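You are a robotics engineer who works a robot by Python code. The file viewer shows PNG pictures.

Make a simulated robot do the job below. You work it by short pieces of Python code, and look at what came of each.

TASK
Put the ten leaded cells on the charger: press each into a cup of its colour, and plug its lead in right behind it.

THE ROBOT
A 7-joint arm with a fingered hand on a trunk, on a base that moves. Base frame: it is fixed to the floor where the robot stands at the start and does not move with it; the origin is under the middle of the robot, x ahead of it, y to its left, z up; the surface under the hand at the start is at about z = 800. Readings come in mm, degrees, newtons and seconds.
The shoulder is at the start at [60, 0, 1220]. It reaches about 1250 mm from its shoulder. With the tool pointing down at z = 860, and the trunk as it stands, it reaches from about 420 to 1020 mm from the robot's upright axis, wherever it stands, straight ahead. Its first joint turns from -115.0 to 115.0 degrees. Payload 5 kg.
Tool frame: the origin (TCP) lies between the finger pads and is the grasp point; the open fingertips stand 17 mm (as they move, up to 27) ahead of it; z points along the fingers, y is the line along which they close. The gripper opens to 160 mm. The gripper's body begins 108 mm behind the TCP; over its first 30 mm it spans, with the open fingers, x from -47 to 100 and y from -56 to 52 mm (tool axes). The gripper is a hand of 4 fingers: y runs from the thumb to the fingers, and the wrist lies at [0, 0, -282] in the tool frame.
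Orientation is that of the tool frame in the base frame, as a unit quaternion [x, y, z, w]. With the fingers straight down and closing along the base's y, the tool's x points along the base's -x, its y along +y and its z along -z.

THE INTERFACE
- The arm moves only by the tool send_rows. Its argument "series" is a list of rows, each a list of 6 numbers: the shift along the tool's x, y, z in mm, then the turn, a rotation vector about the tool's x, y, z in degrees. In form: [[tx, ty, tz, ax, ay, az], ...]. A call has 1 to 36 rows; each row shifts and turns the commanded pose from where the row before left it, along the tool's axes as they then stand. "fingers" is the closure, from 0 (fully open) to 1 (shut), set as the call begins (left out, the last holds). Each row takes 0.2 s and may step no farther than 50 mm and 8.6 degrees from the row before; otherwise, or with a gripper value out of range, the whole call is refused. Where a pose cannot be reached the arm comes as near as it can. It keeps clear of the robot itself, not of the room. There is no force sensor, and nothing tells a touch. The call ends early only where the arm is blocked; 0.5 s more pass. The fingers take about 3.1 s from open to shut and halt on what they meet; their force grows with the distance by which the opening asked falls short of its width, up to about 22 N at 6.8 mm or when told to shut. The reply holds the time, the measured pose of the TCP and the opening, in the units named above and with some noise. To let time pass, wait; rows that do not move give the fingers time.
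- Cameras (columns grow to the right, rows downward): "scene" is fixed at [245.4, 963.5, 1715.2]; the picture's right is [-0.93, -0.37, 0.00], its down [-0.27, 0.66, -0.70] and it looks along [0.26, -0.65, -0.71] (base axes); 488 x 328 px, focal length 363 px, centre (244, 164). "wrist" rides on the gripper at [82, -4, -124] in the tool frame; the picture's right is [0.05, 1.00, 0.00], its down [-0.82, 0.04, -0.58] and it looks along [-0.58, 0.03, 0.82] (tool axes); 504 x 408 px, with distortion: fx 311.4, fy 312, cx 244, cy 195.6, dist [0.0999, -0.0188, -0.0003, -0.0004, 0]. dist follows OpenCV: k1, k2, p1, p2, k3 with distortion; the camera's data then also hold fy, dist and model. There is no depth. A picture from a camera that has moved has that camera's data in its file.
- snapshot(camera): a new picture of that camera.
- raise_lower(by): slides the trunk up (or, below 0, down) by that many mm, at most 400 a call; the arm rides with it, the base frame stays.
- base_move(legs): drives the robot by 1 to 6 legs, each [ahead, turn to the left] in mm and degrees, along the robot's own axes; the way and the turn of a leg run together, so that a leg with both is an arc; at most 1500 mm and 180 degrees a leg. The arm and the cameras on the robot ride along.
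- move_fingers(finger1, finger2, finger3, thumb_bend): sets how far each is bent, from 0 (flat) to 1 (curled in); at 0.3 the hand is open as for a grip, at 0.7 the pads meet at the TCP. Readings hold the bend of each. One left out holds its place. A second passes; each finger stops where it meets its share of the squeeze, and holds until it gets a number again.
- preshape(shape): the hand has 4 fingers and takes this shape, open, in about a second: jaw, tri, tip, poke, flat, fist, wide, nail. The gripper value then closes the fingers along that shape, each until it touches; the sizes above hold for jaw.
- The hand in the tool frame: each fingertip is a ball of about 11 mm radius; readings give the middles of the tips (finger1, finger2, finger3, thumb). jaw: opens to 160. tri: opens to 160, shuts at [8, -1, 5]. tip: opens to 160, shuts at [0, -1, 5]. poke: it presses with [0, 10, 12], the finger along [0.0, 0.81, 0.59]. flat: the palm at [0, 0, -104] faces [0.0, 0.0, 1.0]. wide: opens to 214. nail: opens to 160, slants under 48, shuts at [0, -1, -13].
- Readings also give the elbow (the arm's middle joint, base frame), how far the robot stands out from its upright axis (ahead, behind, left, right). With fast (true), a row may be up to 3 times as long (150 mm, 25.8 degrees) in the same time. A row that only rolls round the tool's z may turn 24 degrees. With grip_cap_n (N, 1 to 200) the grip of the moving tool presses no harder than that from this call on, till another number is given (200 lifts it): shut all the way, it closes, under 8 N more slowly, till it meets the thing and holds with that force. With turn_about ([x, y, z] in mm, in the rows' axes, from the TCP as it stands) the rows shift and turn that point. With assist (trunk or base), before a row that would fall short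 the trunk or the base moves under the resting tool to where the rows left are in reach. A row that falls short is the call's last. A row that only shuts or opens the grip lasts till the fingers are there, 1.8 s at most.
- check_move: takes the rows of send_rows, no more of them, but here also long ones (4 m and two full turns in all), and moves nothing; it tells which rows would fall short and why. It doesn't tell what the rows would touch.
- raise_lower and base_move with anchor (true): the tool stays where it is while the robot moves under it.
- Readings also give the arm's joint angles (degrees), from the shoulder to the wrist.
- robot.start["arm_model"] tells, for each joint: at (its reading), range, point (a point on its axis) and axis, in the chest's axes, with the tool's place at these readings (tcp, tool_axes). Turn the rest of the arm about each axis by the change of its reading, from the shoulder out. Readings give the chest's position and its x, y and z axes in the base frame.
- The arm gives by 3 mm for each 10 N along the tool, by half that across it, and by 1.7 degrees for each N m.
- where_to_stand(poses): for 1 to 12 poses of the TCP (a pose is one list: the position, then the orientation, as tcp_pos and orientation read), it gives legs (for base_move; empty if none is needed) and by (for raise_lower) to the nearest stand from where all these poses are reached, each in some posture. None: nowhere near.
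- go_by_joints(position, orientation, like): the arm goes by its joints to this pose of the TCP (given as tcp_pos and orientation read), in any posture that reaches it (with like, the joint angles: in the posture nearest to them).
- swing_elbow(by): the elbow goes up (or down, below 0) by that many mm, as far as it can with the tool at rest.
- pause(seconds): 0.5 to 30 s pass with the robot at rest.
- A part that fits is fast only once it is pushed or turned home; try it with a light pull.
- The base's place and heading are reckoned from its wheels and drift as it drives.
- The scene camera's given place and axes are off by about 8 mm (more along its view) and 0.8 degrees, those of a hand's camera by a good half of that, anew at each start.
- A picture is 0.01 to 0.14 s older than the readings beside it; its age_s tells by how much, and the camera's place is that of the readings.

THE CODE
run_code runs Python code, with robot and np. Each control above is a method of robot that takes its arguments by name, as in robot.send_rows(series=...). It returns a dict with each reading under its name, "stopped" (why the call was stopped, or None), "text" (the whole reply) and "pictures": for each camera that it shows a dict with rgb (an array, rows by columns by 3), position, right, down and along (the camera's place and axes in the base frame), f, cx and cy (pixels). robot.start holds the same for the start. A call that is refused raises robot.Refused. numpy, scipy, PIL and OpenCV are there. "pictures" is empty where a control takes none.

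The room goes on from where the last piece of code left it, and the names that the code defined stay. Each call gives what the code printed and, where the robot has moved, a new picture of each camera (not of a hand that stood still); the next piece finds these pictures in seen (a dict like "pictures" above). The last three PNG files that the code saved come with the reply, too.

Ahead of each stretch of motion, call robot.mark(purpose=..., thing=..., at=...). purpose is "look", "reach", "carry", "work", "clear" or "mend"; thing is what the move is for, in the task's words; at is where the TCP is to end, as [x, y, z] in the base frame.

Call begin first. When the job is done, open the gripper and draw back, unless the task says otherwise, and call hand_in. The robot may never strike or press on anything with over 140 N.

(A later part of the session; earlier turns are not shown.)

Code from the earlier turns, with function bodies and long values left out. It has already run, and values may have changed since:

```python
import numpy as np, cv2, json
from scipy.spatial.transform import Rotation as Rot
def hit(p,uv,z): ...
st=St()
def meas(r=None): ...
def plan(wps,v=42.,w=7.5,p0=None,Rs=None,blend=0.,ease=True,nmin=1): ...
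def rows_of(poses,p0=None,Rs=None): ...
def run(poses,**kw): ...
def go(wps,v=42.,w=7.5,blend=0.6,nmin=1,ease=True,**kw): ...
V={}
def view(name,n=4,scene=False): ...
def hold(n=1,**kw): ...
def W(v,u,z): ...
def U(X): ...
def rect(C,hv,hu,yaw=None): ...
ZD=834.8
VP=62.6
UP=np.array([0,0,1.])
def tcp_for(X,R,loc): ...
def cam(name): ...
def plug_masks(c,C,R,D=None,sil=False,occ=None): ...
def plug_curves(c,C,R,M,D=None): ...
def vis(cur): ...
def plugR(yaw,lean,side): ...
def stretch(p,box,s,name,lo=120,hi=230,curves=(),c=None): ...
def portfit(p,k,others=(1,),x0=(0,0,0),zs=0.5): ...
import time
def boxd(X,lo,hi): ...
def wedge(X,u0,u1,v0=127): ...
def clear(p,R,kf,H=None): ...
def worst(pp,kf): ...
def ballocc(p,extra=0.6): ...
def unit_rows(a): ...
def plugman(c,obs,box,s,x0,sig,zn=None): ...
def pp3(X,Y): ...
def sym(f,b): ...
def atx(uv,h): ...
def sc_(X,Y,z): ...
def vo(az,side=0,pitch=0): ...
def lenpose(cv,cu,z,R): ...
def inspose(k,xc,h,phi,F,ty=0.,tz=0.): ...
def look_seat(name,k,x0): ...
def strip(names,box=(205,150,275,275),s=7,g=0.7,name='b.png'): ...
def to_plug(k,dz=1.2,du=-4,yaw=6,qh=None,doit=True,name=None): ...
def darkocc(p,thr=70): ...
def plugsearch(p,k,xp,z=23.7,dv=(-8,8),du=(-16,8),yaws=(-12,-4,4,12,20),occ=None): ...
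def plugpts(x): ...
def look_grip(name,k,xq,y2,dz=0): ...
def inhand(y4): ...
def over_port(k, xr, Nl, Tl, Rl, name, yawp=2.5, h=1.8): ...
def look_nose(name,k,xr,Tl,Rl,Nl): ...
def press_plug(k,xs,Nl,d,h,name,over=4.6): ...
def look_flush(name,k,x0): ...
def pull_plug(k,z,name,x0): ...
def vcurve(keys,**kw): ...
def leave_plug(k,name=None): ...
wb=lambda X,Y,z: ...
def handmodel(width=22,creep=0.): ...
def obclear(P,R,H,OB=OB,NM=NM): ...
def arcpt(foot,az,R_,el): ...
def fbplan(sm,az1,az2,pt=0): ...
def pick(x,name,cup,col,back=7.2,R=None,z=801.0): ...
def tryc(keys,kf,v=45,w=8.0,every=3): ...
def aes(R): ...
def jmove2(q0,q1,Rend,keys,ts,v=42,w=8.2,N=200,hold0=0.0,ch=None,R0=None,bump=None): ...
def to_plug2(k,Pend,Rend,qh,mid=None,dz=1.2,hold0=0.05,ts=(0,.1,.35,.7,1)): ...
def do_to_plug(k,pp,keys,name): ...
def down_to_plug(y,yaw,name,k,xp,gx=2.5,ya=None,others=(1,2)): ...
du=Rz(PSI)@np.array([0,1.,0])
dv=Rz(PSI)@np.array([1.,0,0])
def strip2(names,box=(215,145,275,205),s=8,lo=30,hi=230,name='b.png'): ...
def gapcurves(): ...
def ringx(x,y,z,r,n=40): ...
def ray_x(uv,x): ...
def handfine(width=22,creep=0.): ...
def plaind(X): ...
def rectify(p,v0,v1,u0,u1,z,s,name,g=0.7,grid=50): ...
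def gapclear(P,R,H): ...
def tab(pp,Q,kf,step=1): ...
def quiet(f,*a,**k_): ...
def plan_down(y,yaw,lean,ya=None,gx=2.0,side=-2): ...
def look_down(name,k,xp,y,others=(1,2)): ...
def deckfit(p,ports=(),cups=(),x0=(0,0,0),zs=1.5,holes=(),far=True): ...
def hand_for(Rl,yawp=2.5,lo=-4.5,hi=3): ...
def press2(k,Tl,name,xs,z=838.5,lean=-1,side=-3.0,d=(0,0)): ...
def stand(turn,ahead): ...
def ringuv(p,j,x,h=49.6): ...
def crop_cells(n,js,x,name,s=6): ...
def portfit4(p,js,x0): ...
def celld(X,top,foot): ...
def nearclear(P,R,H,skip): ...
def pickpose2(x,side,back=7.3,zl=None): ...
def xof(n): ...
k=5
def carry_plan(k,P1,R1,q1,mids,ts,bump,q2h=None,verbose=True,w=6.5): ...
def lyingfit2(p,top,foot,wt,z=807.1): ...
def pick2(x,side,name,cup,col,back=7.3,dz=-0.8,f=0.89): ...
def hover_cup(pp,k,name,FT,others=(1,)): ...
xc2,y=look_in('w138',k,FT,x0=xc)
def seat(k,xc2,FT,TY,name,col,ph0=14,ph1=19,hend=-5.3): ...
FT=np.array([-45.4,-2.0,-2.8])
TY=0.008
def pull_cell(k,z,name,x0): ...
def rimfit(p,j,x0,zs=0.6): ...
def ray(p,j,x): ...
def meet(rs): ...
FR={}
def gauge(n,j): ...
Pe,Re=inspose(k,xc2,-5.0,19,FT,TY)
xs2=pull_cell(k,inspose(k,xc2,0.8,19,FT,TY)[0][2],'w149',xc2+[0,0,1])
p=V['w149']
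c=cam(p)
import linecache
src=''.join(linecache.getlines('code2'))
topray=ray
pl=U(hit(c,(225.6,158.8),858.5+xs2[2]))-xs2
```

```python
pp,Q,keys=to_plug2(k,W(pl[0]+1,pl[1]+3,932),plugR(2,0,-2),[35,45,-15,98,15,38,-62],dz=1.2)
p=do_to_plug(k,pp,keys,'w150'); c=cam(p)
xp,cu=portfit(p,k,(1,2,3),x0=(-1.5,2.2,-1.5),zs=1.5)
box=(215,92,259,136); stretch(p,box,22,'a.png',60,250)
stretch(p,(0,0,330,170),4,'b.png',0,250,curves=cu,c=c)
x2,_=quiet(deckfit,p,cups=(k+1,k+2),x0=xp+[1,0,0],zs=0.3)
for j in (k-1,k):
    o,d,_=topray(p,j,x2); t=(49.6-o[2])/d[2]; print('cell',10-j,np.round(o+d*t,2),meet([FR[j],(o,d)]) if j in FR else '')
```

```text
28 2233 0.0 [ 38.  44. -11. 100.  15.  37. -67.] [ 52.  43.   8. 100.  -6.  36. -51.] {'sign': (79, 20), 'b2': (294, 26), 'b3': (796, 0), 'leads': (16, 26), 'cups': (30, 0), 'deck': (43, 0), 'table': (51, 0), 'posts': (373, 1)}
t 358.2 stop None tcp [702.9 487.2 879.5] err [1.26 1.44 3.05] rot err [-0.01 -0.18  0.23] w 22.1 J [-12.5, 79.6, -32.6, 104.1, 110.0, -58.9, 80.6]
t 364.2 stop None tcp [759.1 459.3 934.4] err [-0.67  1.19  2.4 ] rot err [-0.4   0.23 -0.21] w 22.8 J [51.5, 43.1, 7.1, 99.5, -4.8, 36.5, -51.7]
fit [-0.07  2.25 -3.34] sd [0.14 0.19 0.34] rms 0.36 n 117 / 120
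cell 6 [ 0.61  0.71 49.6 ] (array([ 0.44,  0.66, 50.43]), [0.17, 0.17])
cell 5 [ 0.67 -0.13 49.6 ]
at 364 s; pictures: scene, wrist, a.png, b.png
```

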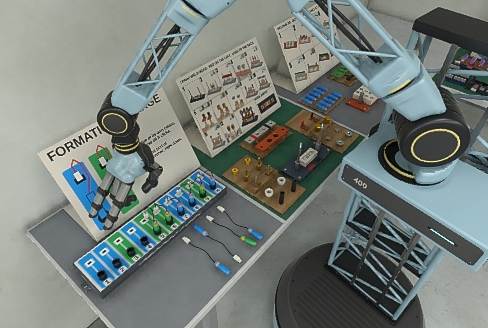

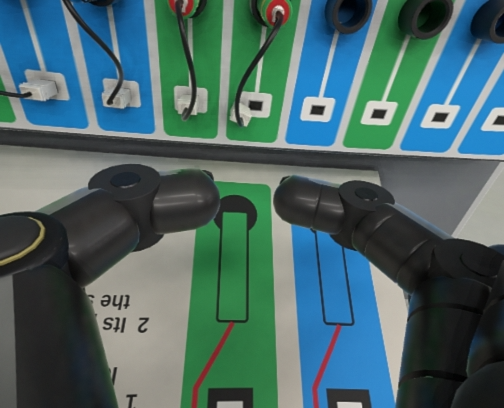

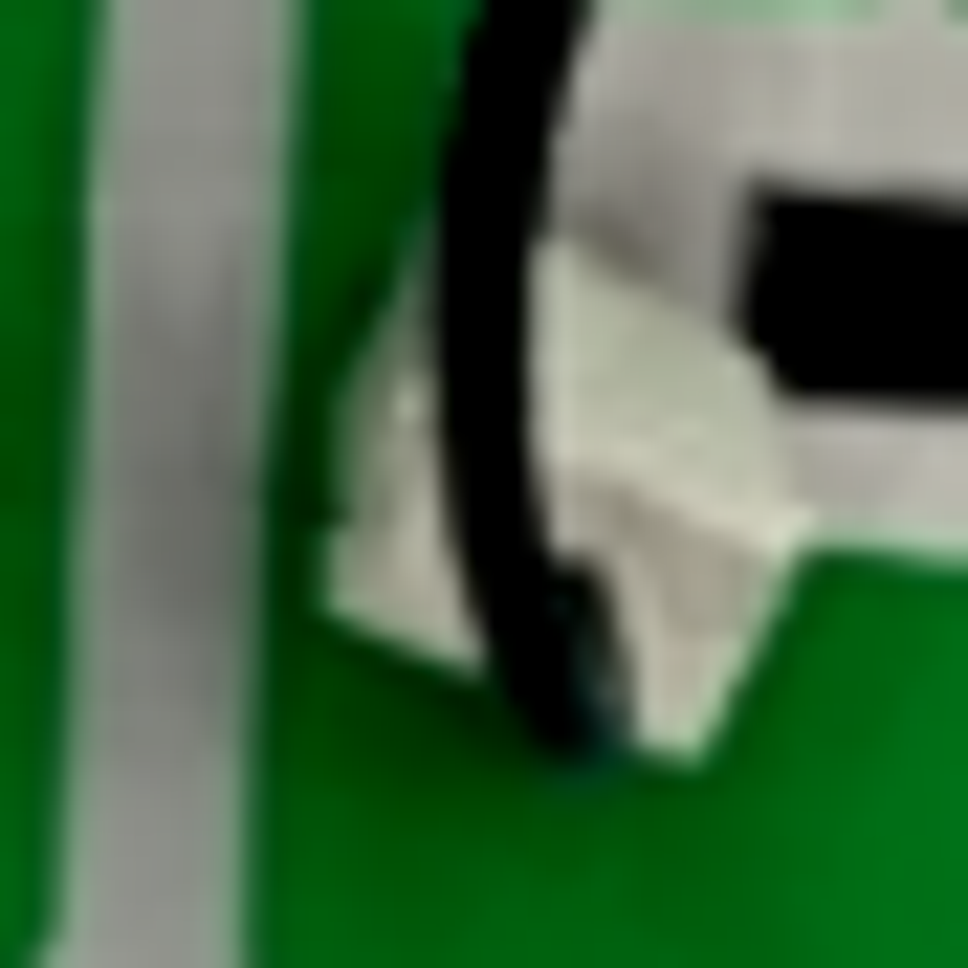

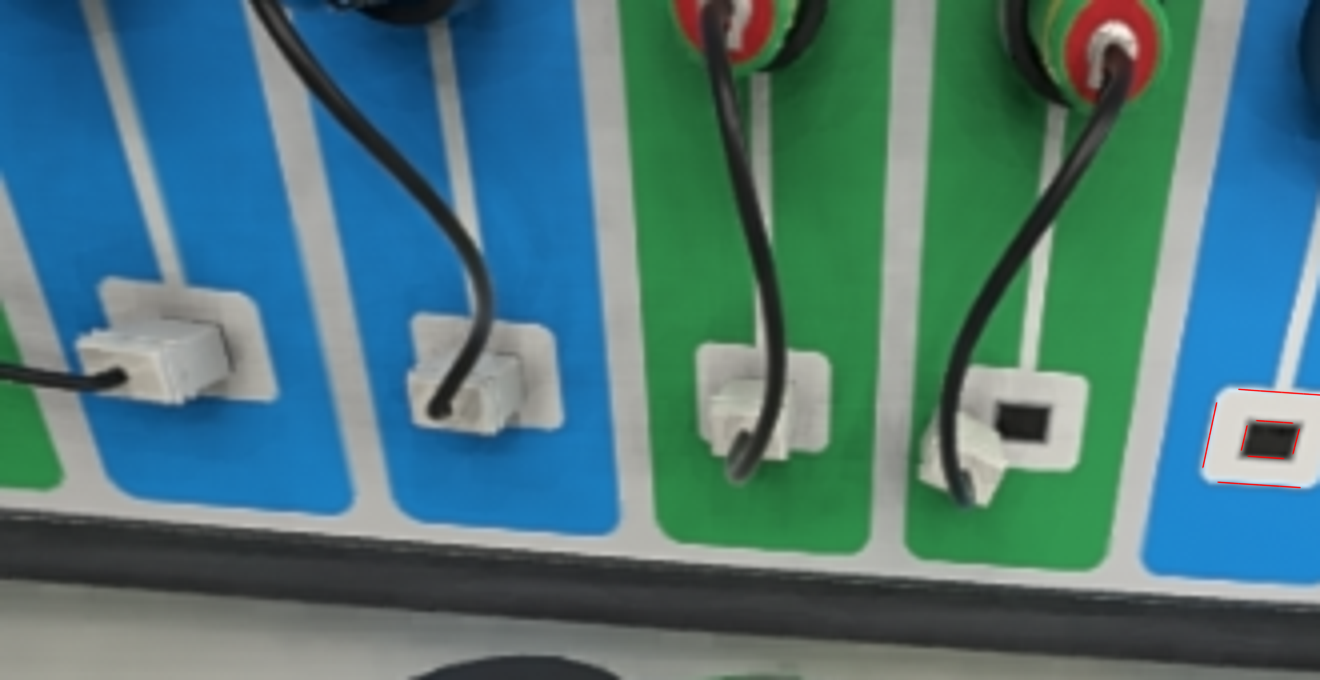

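```python
y=plugman(c,{'tbR':(700,772),'tbL':(322,612),'tfR':(806,556),'lead':(568,590),'shR':(765,345),'sh':(590,248),'tf':(612,484)},box[:2],22,[64,46*k-9,855.5,-18,0,0],[4,4,2,10,8,6],zn=(ZD+xp[2],0.3))
Cq,Rq=W(*y[:3]),plugR(*y[3:]); pc=vis(plug_curves(c,Cq,Rq,plug_masks(c,Cq,Rq)))
stretch(p,box,22,'b.png',60,250,curves=pc,c=c)
print('nose rel port',U(plugpts(y)['nc'])-xp-[VP,46*k,ZD],'top',y[:3]-xp-[VP,46*k,ZD])
pa,pb=plan_down(y,-15,0,ya=-6,side=-2.5,gx=2.3); print(worst(pa+pb,4))
```

```text
[ 63.88 220.83 855.29 -19.77   2.3    1.18] [-0.8 -0.7  1.5  0.2 -1.1  0.6 -0.3 -0.3 -0.2 -1.1  0.4  1.3  0.5 -0.1  0.2 -0.  -0.  -0.1 -0.2  0.3  0.2]
nose rel port [  0.29 -11.56   0.15] top [  1.35 -11.42  23.83]
{'sign': (24, 7), 'b2': (284, 4), 'b3': (803, 4), 'leads': (-34, 7), 'cups': (36, 7), 'deck': (21, 7), 'table': (56, 7), 'posts': (437, 6)}
at 364 s; pictures: b.png
```

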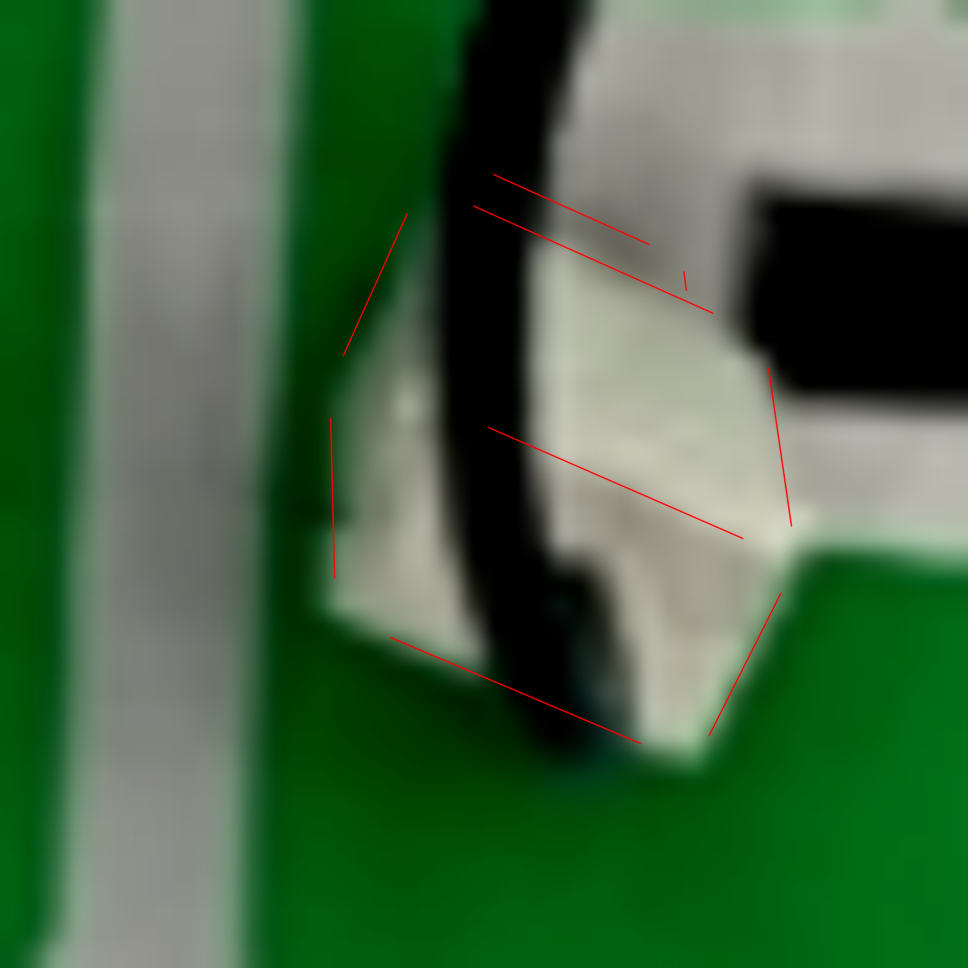

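```python
run(pa); run(pb,fingers=0.93); time.sleep(0.4)
def look_down(name,k,xp,y,ports,cups):
    p=view(name,n=8); c=cam(p); print(st.last['fingertips'])
    xq,cu=deckfit(p,ports=ports,cups=(),x0=xp,zs=1.0)
    y2=np.r_[y[:3]+xq-xp,y[3:]]
    Cq,Rq=W(*y2[:3]),plugR(*y2[3:]); pc=vis(plug_curves(c,Cq,Rq,plug_masks(c,Cq,Rq,occ=ballocc(p))))
    stretch(p,(215,145,275,205),16,'b.png',30,230,curves=pc+[rect(W(*(xq+[VP,46*k,ZD])),3.3,4.85)],c=c); stretch(p,(215,145,275,205),16,'a.png',30,230)
    print('top in tool',st.R.T@(Cq-st.p)); return xq,y2
xq,y2=look_down('w151',k,xp,y,(k+1,k+2),())
```

```text
t 365.7 stop None tcp [762.7 458.8 869.5] err [1.84 0.75 1.95] rot err [-0.08 -0.04  0.04] w 22.9 J [49.6, 48.6, 4.4, 99.0, -2.8, 30.6, -45.2]
t 366.8 stop None tcp [760.9 460.8 854.9] err [-0.2   2.08  1.31] rot err [ 0.07 -0.11 -0.32] w 12.7 J [47.6, 49.7, 2.0, 98.9, -0.1, 29.6, -38.4]
[[29.9, 123.6, -14.3], [0.0, 14.9, -12.1], [-30.8, 119.4, -10.2], [0.2, -19.0, -15.9]]
fit [-0.77  2.19 -2.37] sd [0.16 0.15 0.27] rms 0.52 n 74 / 80
top in tool [ 2.96 -2.4  -2.79]
at 367 s; pictures: scene, wrist, b.png, a.png
```

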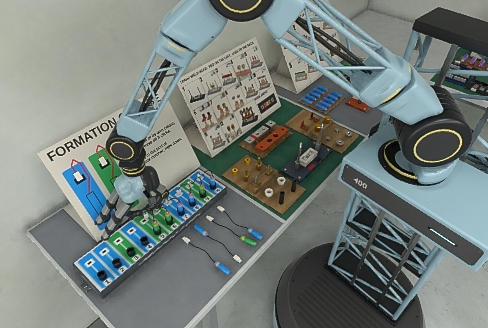

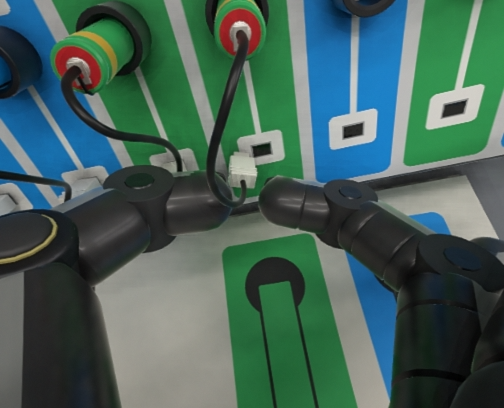

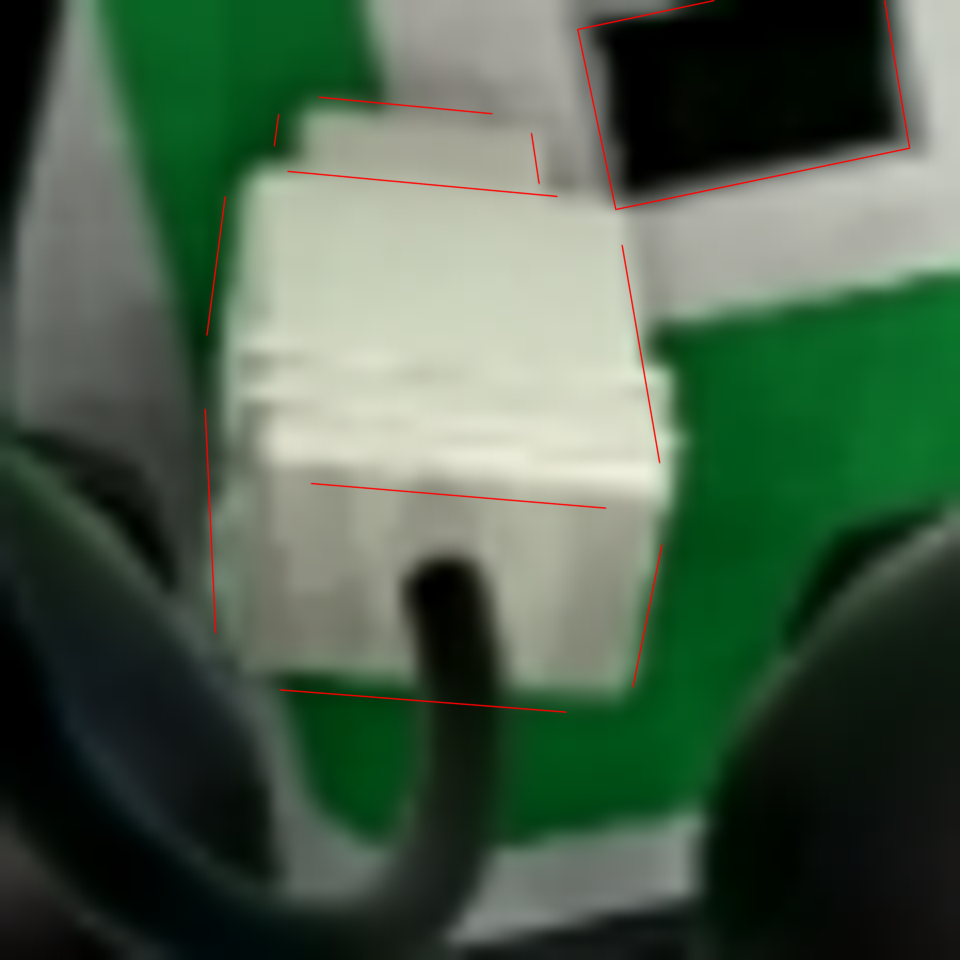

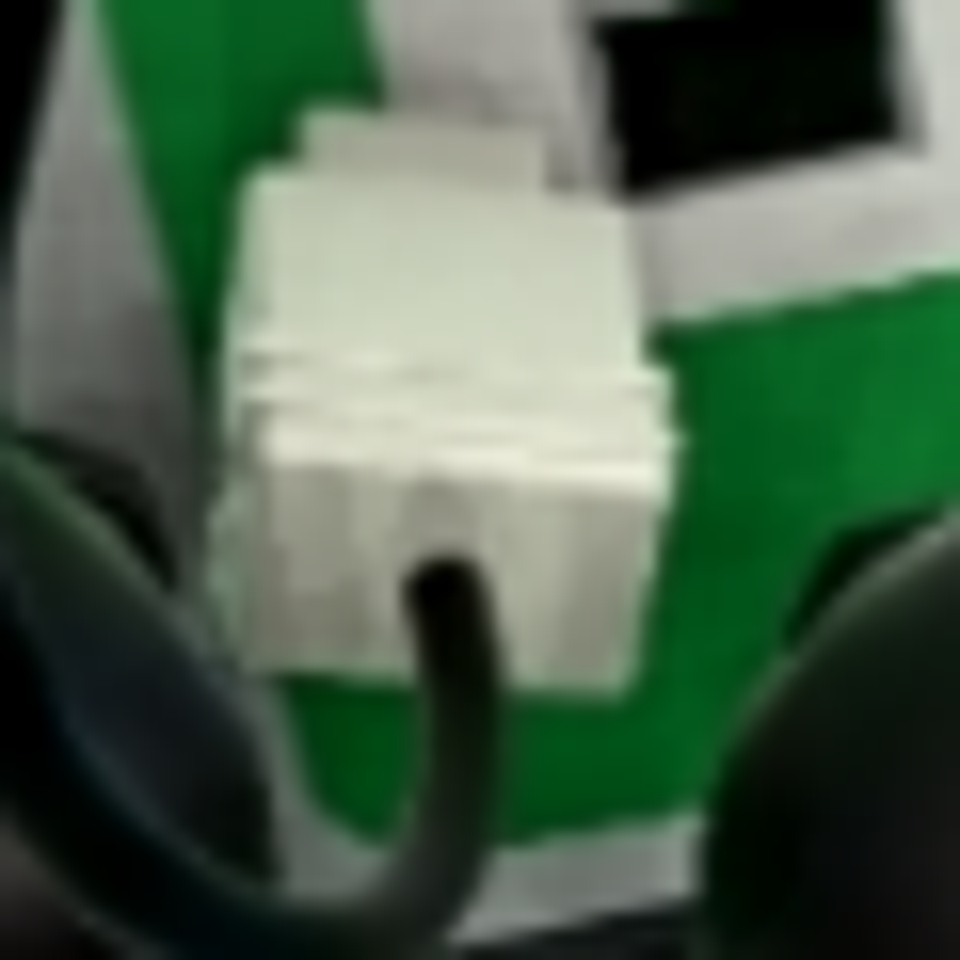

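```python
import inspect
tgt=st.p+st.R@np.array([1.3,0,2.2])
robot.mark(purpose='reach',thing='plug of the cell in cup 5',at=[float(x) for x in tgt])
go([(tgt,st.R)],v=3,ease=False)
hold(1,fingers=1.0,grip_cap_n=5); time.sleep(0.3)
xr,y3=look_grip('w152',k,xq,y2); print(xr,y3,st.last['width'])
```

```text
t 367.5 stop None tcp [760.8 461.9 854.4] err [0.73 2.39 3.01] rot err [ 0.07 -0.11 -0.43] w 10.7 J [47.5, 49.9, 2.0, 98.8, -0.1, 29.4, -38.4]
t 368.6 stop None tcp [760.8 461.8 854.4] err [0.73 2.29 3.01] rot err [ 0.07 -0.11 -0.43] w 3.7 J [47.5, 49.9, 2.0, 98.9, -0.1, 29.3, -38.4]
[[30.8, 115.7, -8.0], [0.3, 13.2, -11.1], [-29.6, 115.4, -8.1], [0.1, -15.2, -13.8]]
fit [-1.51  1.98 -2.13] sd [0.17 0.15 0.28] rms 0.5 n 74 / 80
[-1.51  1.98 -2.13] [ 62.44 220.56 856.5  -19.77   2.3    1.18] 3.7
at 369 s; pictures: scene, wrist, b.png, a.png
```

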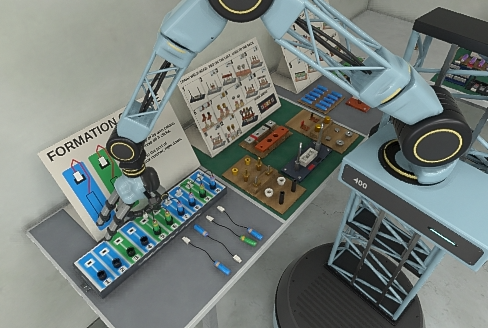

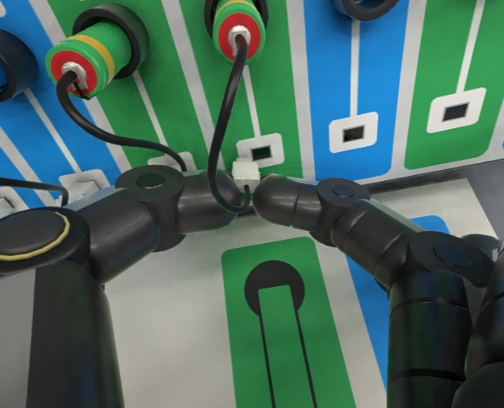

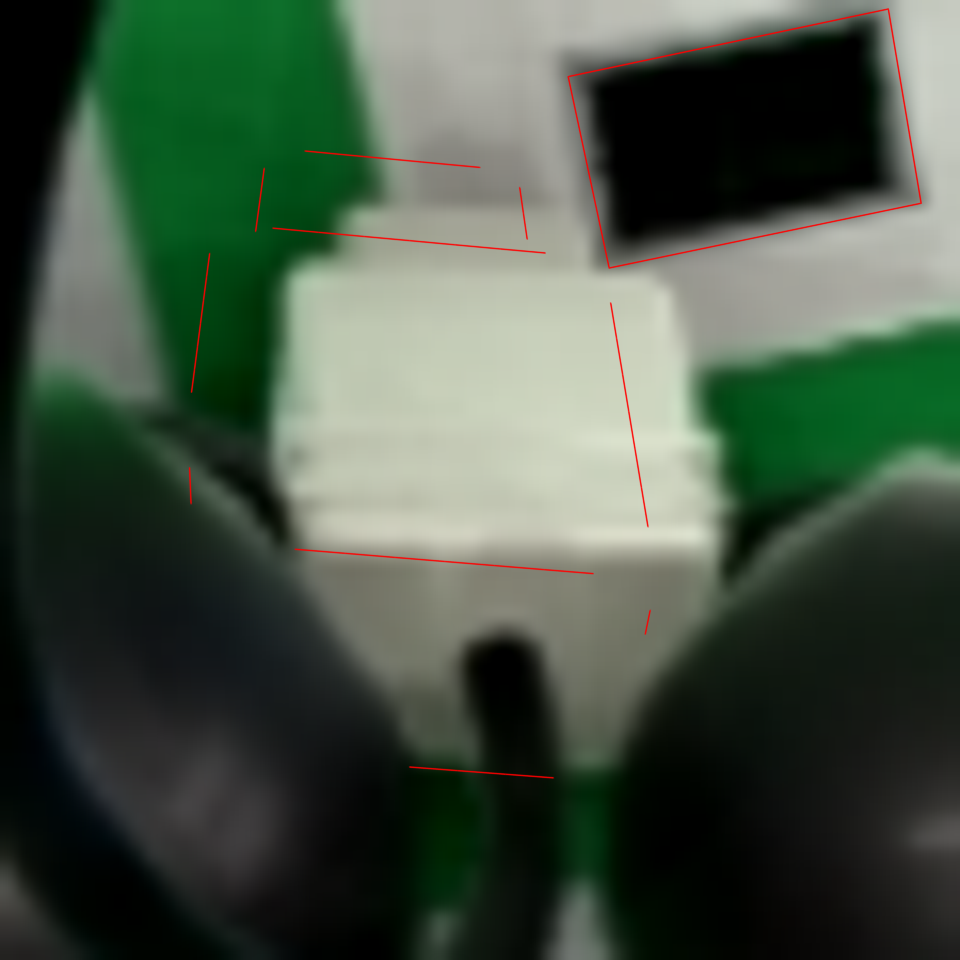

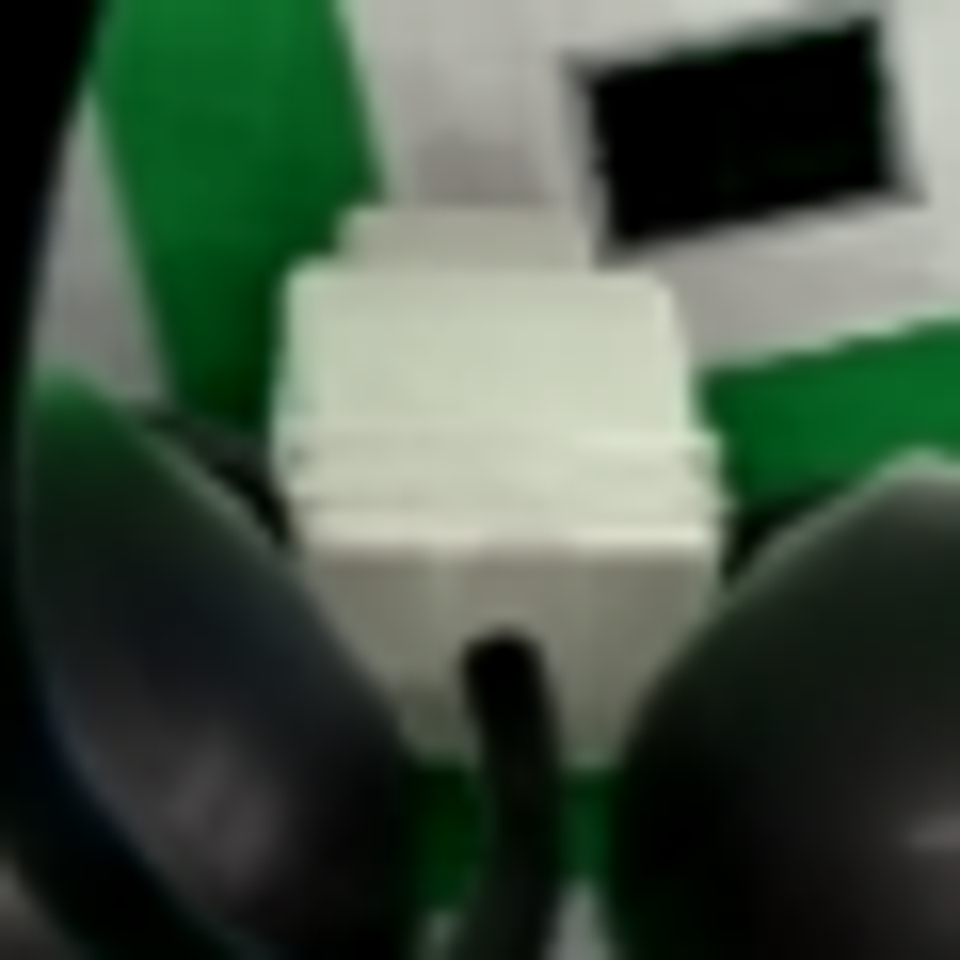

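```python
c=cam(V['w152'])
y4=plugman(c,{'nose':(466,208),'sh':(479,268),'shL':(287,None),'shR':(670,None),'tf':(None,545),'tfR':(722,548),'tb':(None,764),'lead':(502,660)},(215,145),16,y3,[3,3,1.5,8,8,8],zn=(ZD+xr[2]-2.0,1.5))
Nl,Tl,Rl=inhand(y4); print(Nl,Tl,np.degrees(Rot.from_matrix(Rl).as_rotvec()))
Cq,Rq=W(*y4[:3]),plugR(*y4[3:]); p=V['w152']
stretch(p,(215,145,275,205),16,'b.png',30,230,curves=vis(plug_curves(c,Cq,Rq,plug_masks(c,Cq,Rq,occ=ballocc(p)))),c=c)
R2=hand_for(Rl,yawp=1.5)
print(U(st.p+st.R@Nl)-xr-[VP,46*k+.35,ZD])
```

```text
[ 63.29 222.65 855.54 -14.44  -2.4   -0.31] [ 0.1 -0.2 -0.1  0.4 -0.4  0.3  0.2 -0.   0.3 -0.1  0.1 -0.6  0.7  0.3  0.7 -0.6  0.7 -0.6 -0.2]
[ 1.05 -1.48 19.48] [ 2.04 -0.59 -4.18] [ 2.18 -2.39 -0.62]
hand yaw,lean,-side [0.92 2.4  2.17]
[ 3.2  -9.81 -0.81]
at 369 s; pictures: b.png
```

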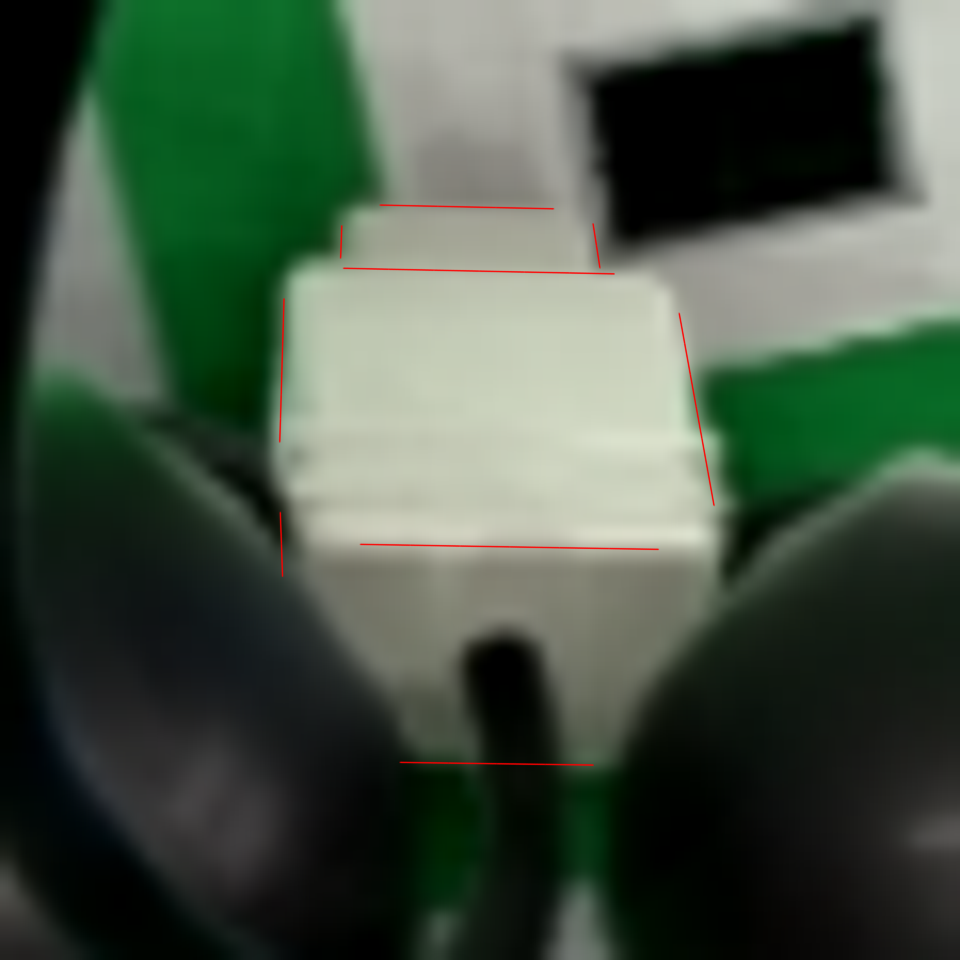

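```python
from scipy.spatial.transform import Slerp
def carry_nose(k,xr,Nl,R2,h=2.2,hm=5.,n=None):
    N0=st.p+st.R@Nl; N2=W(*(xr+[VP,46*k+.35,ZD+h]))
    ang=np.degrees(np.linalg.norm(Rot.from_matrix(st.R.T@R2).as_rotvec())); d=np.linalg.norm((N2-N0)[:2])
    n=n or int(max(4,np.ceil(ang/4.5)+1,np.ceil(d/5)+2))
    sl=Slerp([0,1],Rot.from_matrix([st.R,R2])); out=[]
    for i in range(1,n+1):
        t=i/n; s=np.clip((t-0.1)/0.8,0,1); s=s*s*(3-2*s)
        N=N0+(N2-N0)*s; zb=N0[2]+(N2[2]-N0[2])*t; zm=ZD+xr[2]+hm
        N[2]=zb+max(0,zm-(N0[2]+N2[2])/2)*np.sin(np.pi*t)**0.7 if i<n else N2[2]
        R=sl(s).as_matrix(); out.append((tcp_for(N,R,Nl),R))
    return out
pp=carry_nose(k,xr,Nl,R2)
for P,R in pp: print(np.round(U(P+R@Nl)-xr-[VP,46*k+.35,ZD],1))
print(robot.check_move(series=rows_of(pp))['text'][:200])
robot.mark(purpose='carry',thing='plug of the cell in cup 5, to its port',at=[float(x) for x in pp[-1][0]])
run(pp); time.sleep(0.4)
xs=look_nose('w153',k,xr,Tl,Rl,Nl)
```

```text
[ 3.1 -9.4  2.8]
[ 2.2 -6.7  4.5]
[ 1.  -3.1  5.2]
[ 0.1 -0.4  4.6]
[ 0.  -0.   2.2]
every row is in reach
fingertips at the last pose, as now bent (base frame): [[767.0, 591.0, 870.0], [765.0, 484.0, 868.0], [824.0, 573.0, 868.0], [757.0, 457.0, 870.0]]
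t 370.1 stop None tcp [762.6 471.8 856.5] err [1.75 1.77 2.16] rot err [-0.13  0.04 -0.19] w 3.4 J [51.3, 51.1, 7.4, 96.1, -4.4, 33.7, -50.9]
fit [-2.05  2.17 -1.81] sd [0.19 0.2  0.34] rms 0.5 n 78 / 80
nose rel port [ 0.54 -0.18  1.88] [[29.5, 101.3, 2.1], [0.2, 11.8, -11.1], [-29.3, 100.1, 2.2], [-0.7, -15.3, -13.6]]
at 370 s; pictures: scene, wrist, b.png, a.png
```

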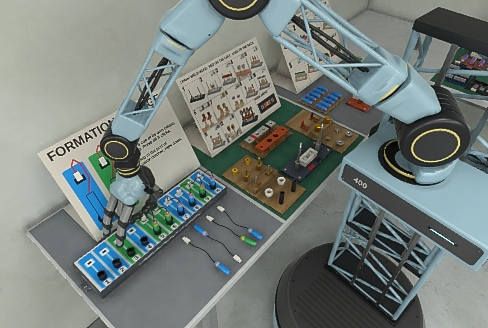

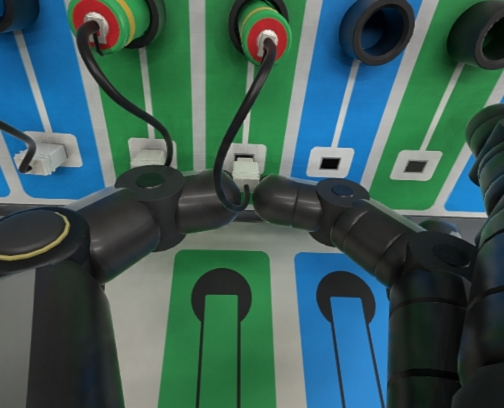

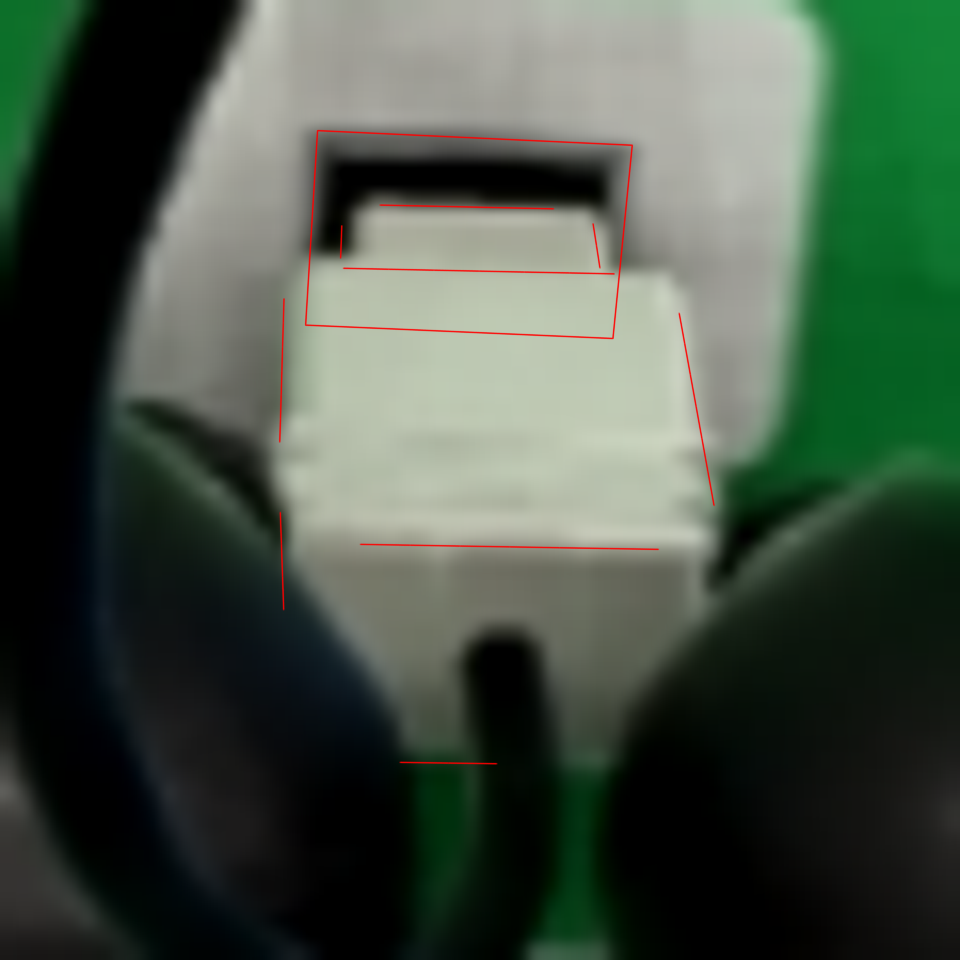

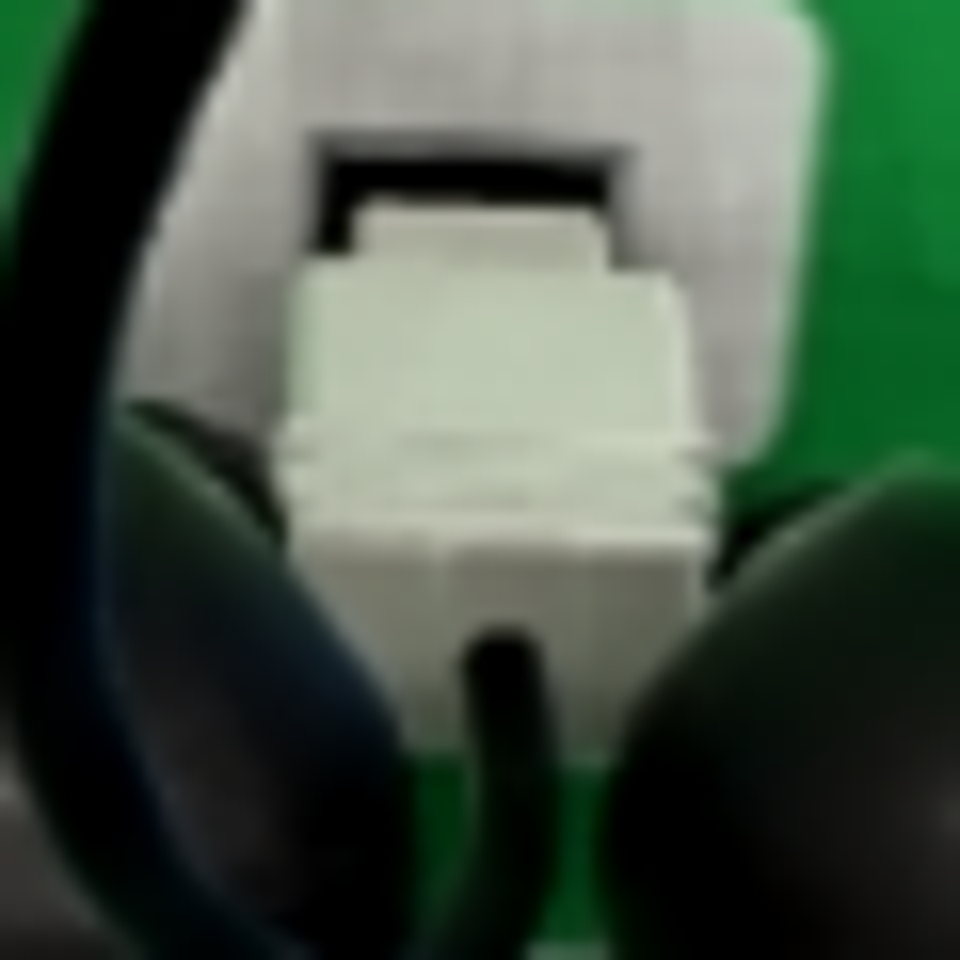

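```python
Nl=Nl+np.array([0,0.4,0])
tgt=st.p-dv*0.5-du*0.25-UP*2.0
robot.mark(purpose='work',thing='plug into port 5',at=[float(x) for x in tgt-UP*8])
run([(st.p-dv*0.5-du*0.25-UP*0.6,st.R),(tgt,st.R)]); time.sleep(0.4)
xs=look_nose('w154',k,xs,Tl,Rl,Nl)
```

```text
t 370.7 stop None tcp [759.4 471.8 854.4] err [-0.9   1.85  2.06] rot err [-0.15 -0.08 -0.06] w 3.4 J [51.3, 51.1, 7.3, 96.3, -4.4, 33.5, -50.8]
fit [-1.52  2.69 -2.78] sd [0.19 0.21 0.34] rms 0.47 n 71 / 80
nose rel port [-0.49 -0.55  0.87] [[30.4, 100.3, 2.3], [0.6, 13.8, -10.9], [-29.3, 100.1, 2.2], [-0.7, -15.3, -13.6]]
at 371 s; pictures: scene, wrist, b.png, a.png
```

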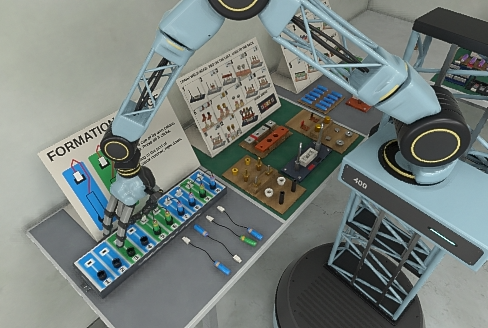

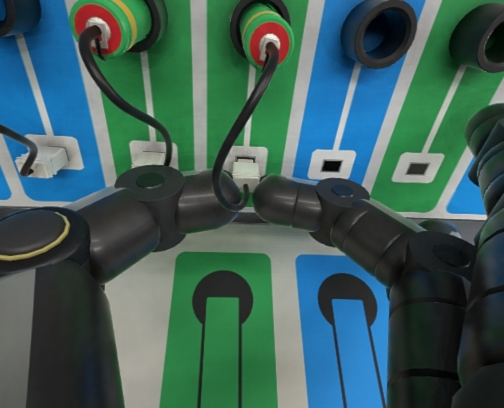

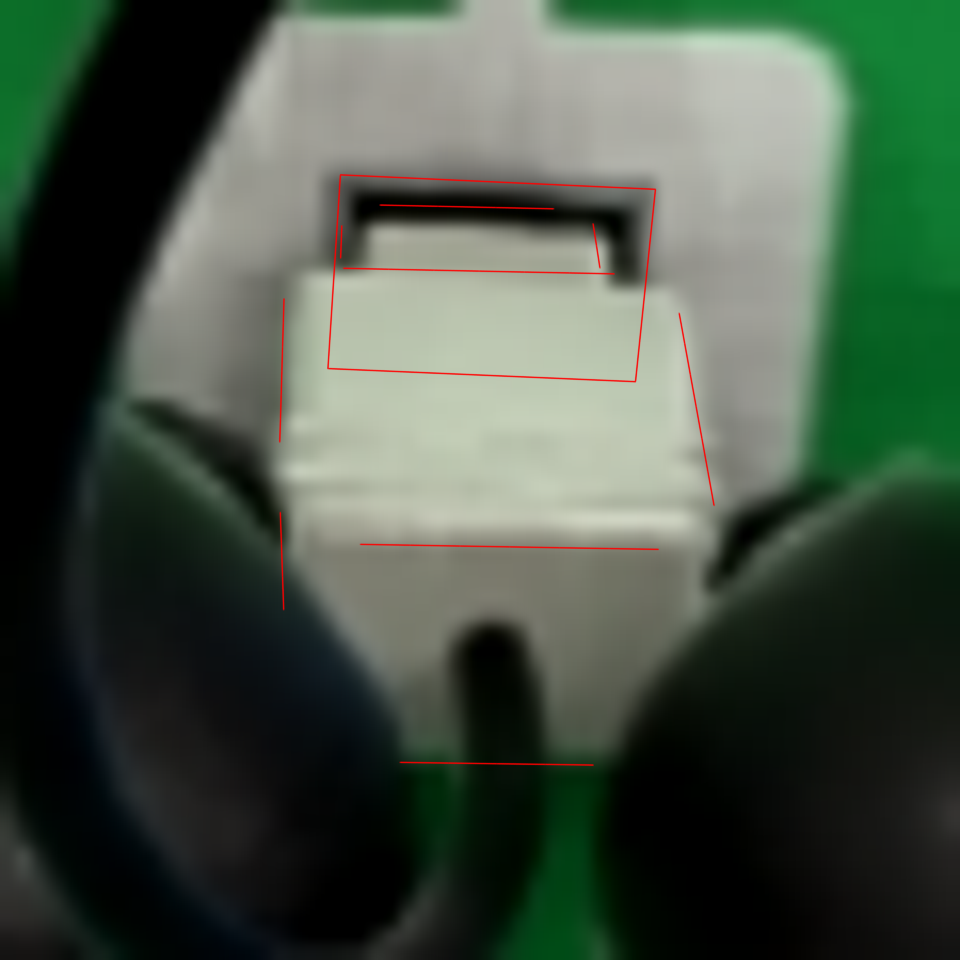

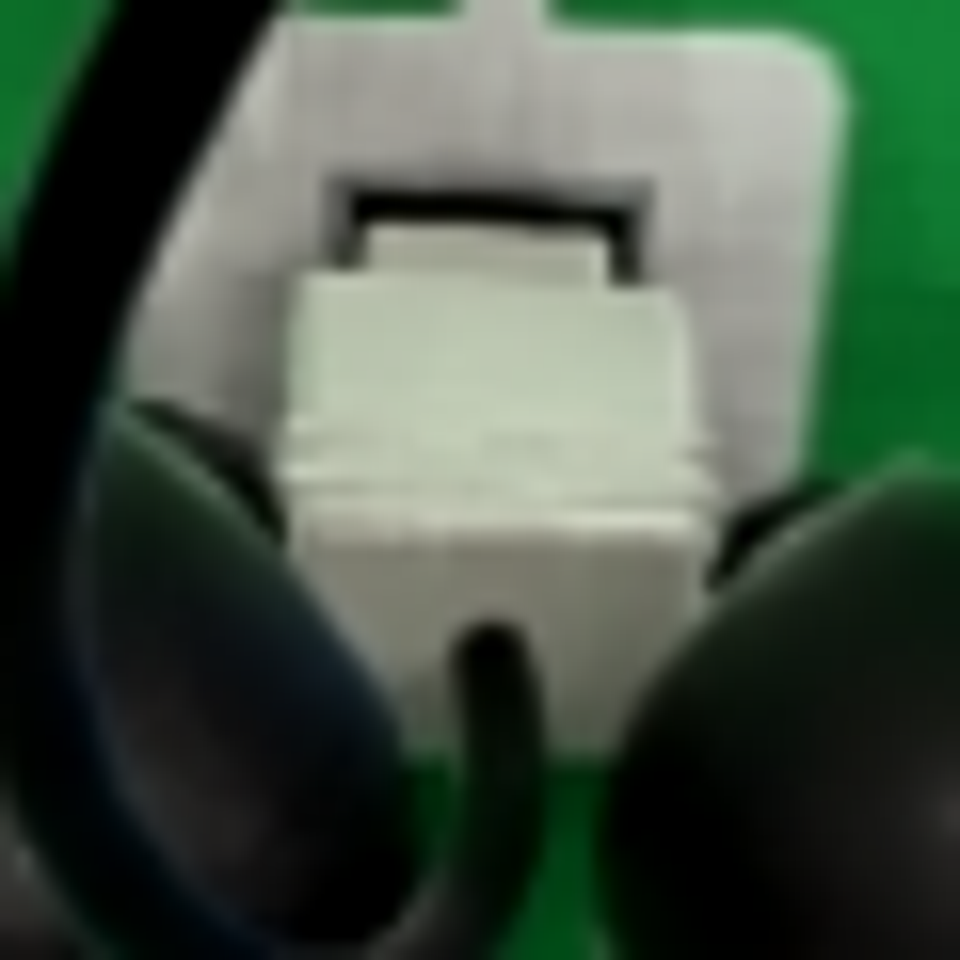

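```python
d=dv*0.6+du*0.3
run([(st.p+d*0.7-UP*1.2,st.R),(st.p+d-UP*2.4,st.R),(st.p+d-UP*3.6,st.R)],fingers=1.0,grip_cap_n=12); time.sleep(0.4)
xs=look_nose('w155',k,xs,Tl,Rl,Nl); print(U(meas()[0])-U(st.p))
```

```text
t 371.7 stop None tcp [762.5 469.6 852.8] err [ 1.54 -0.44  4.06] rot err [-0.14  0.03  0.05] w 2.7 J [51.2, 51.5, 7.2, 96.0, -4.4, 33.5, -50.7]
fit [-2.15  2.41 -3.93] sd [0.2  0.23 0.36] rms 0.51 n 72 / 80
nose rel port [ 0.73  0.02 -1.58] [[29.9, 95.8, 3.6], [-0.2, 12.1, -10.6], [-29.8, 95.9, 4.2], [-0.7, -15.3, -13.6]]
[1.6  0.06 4.06]
at 372 s; pictures: scene, wrist, b.png, a.png
```

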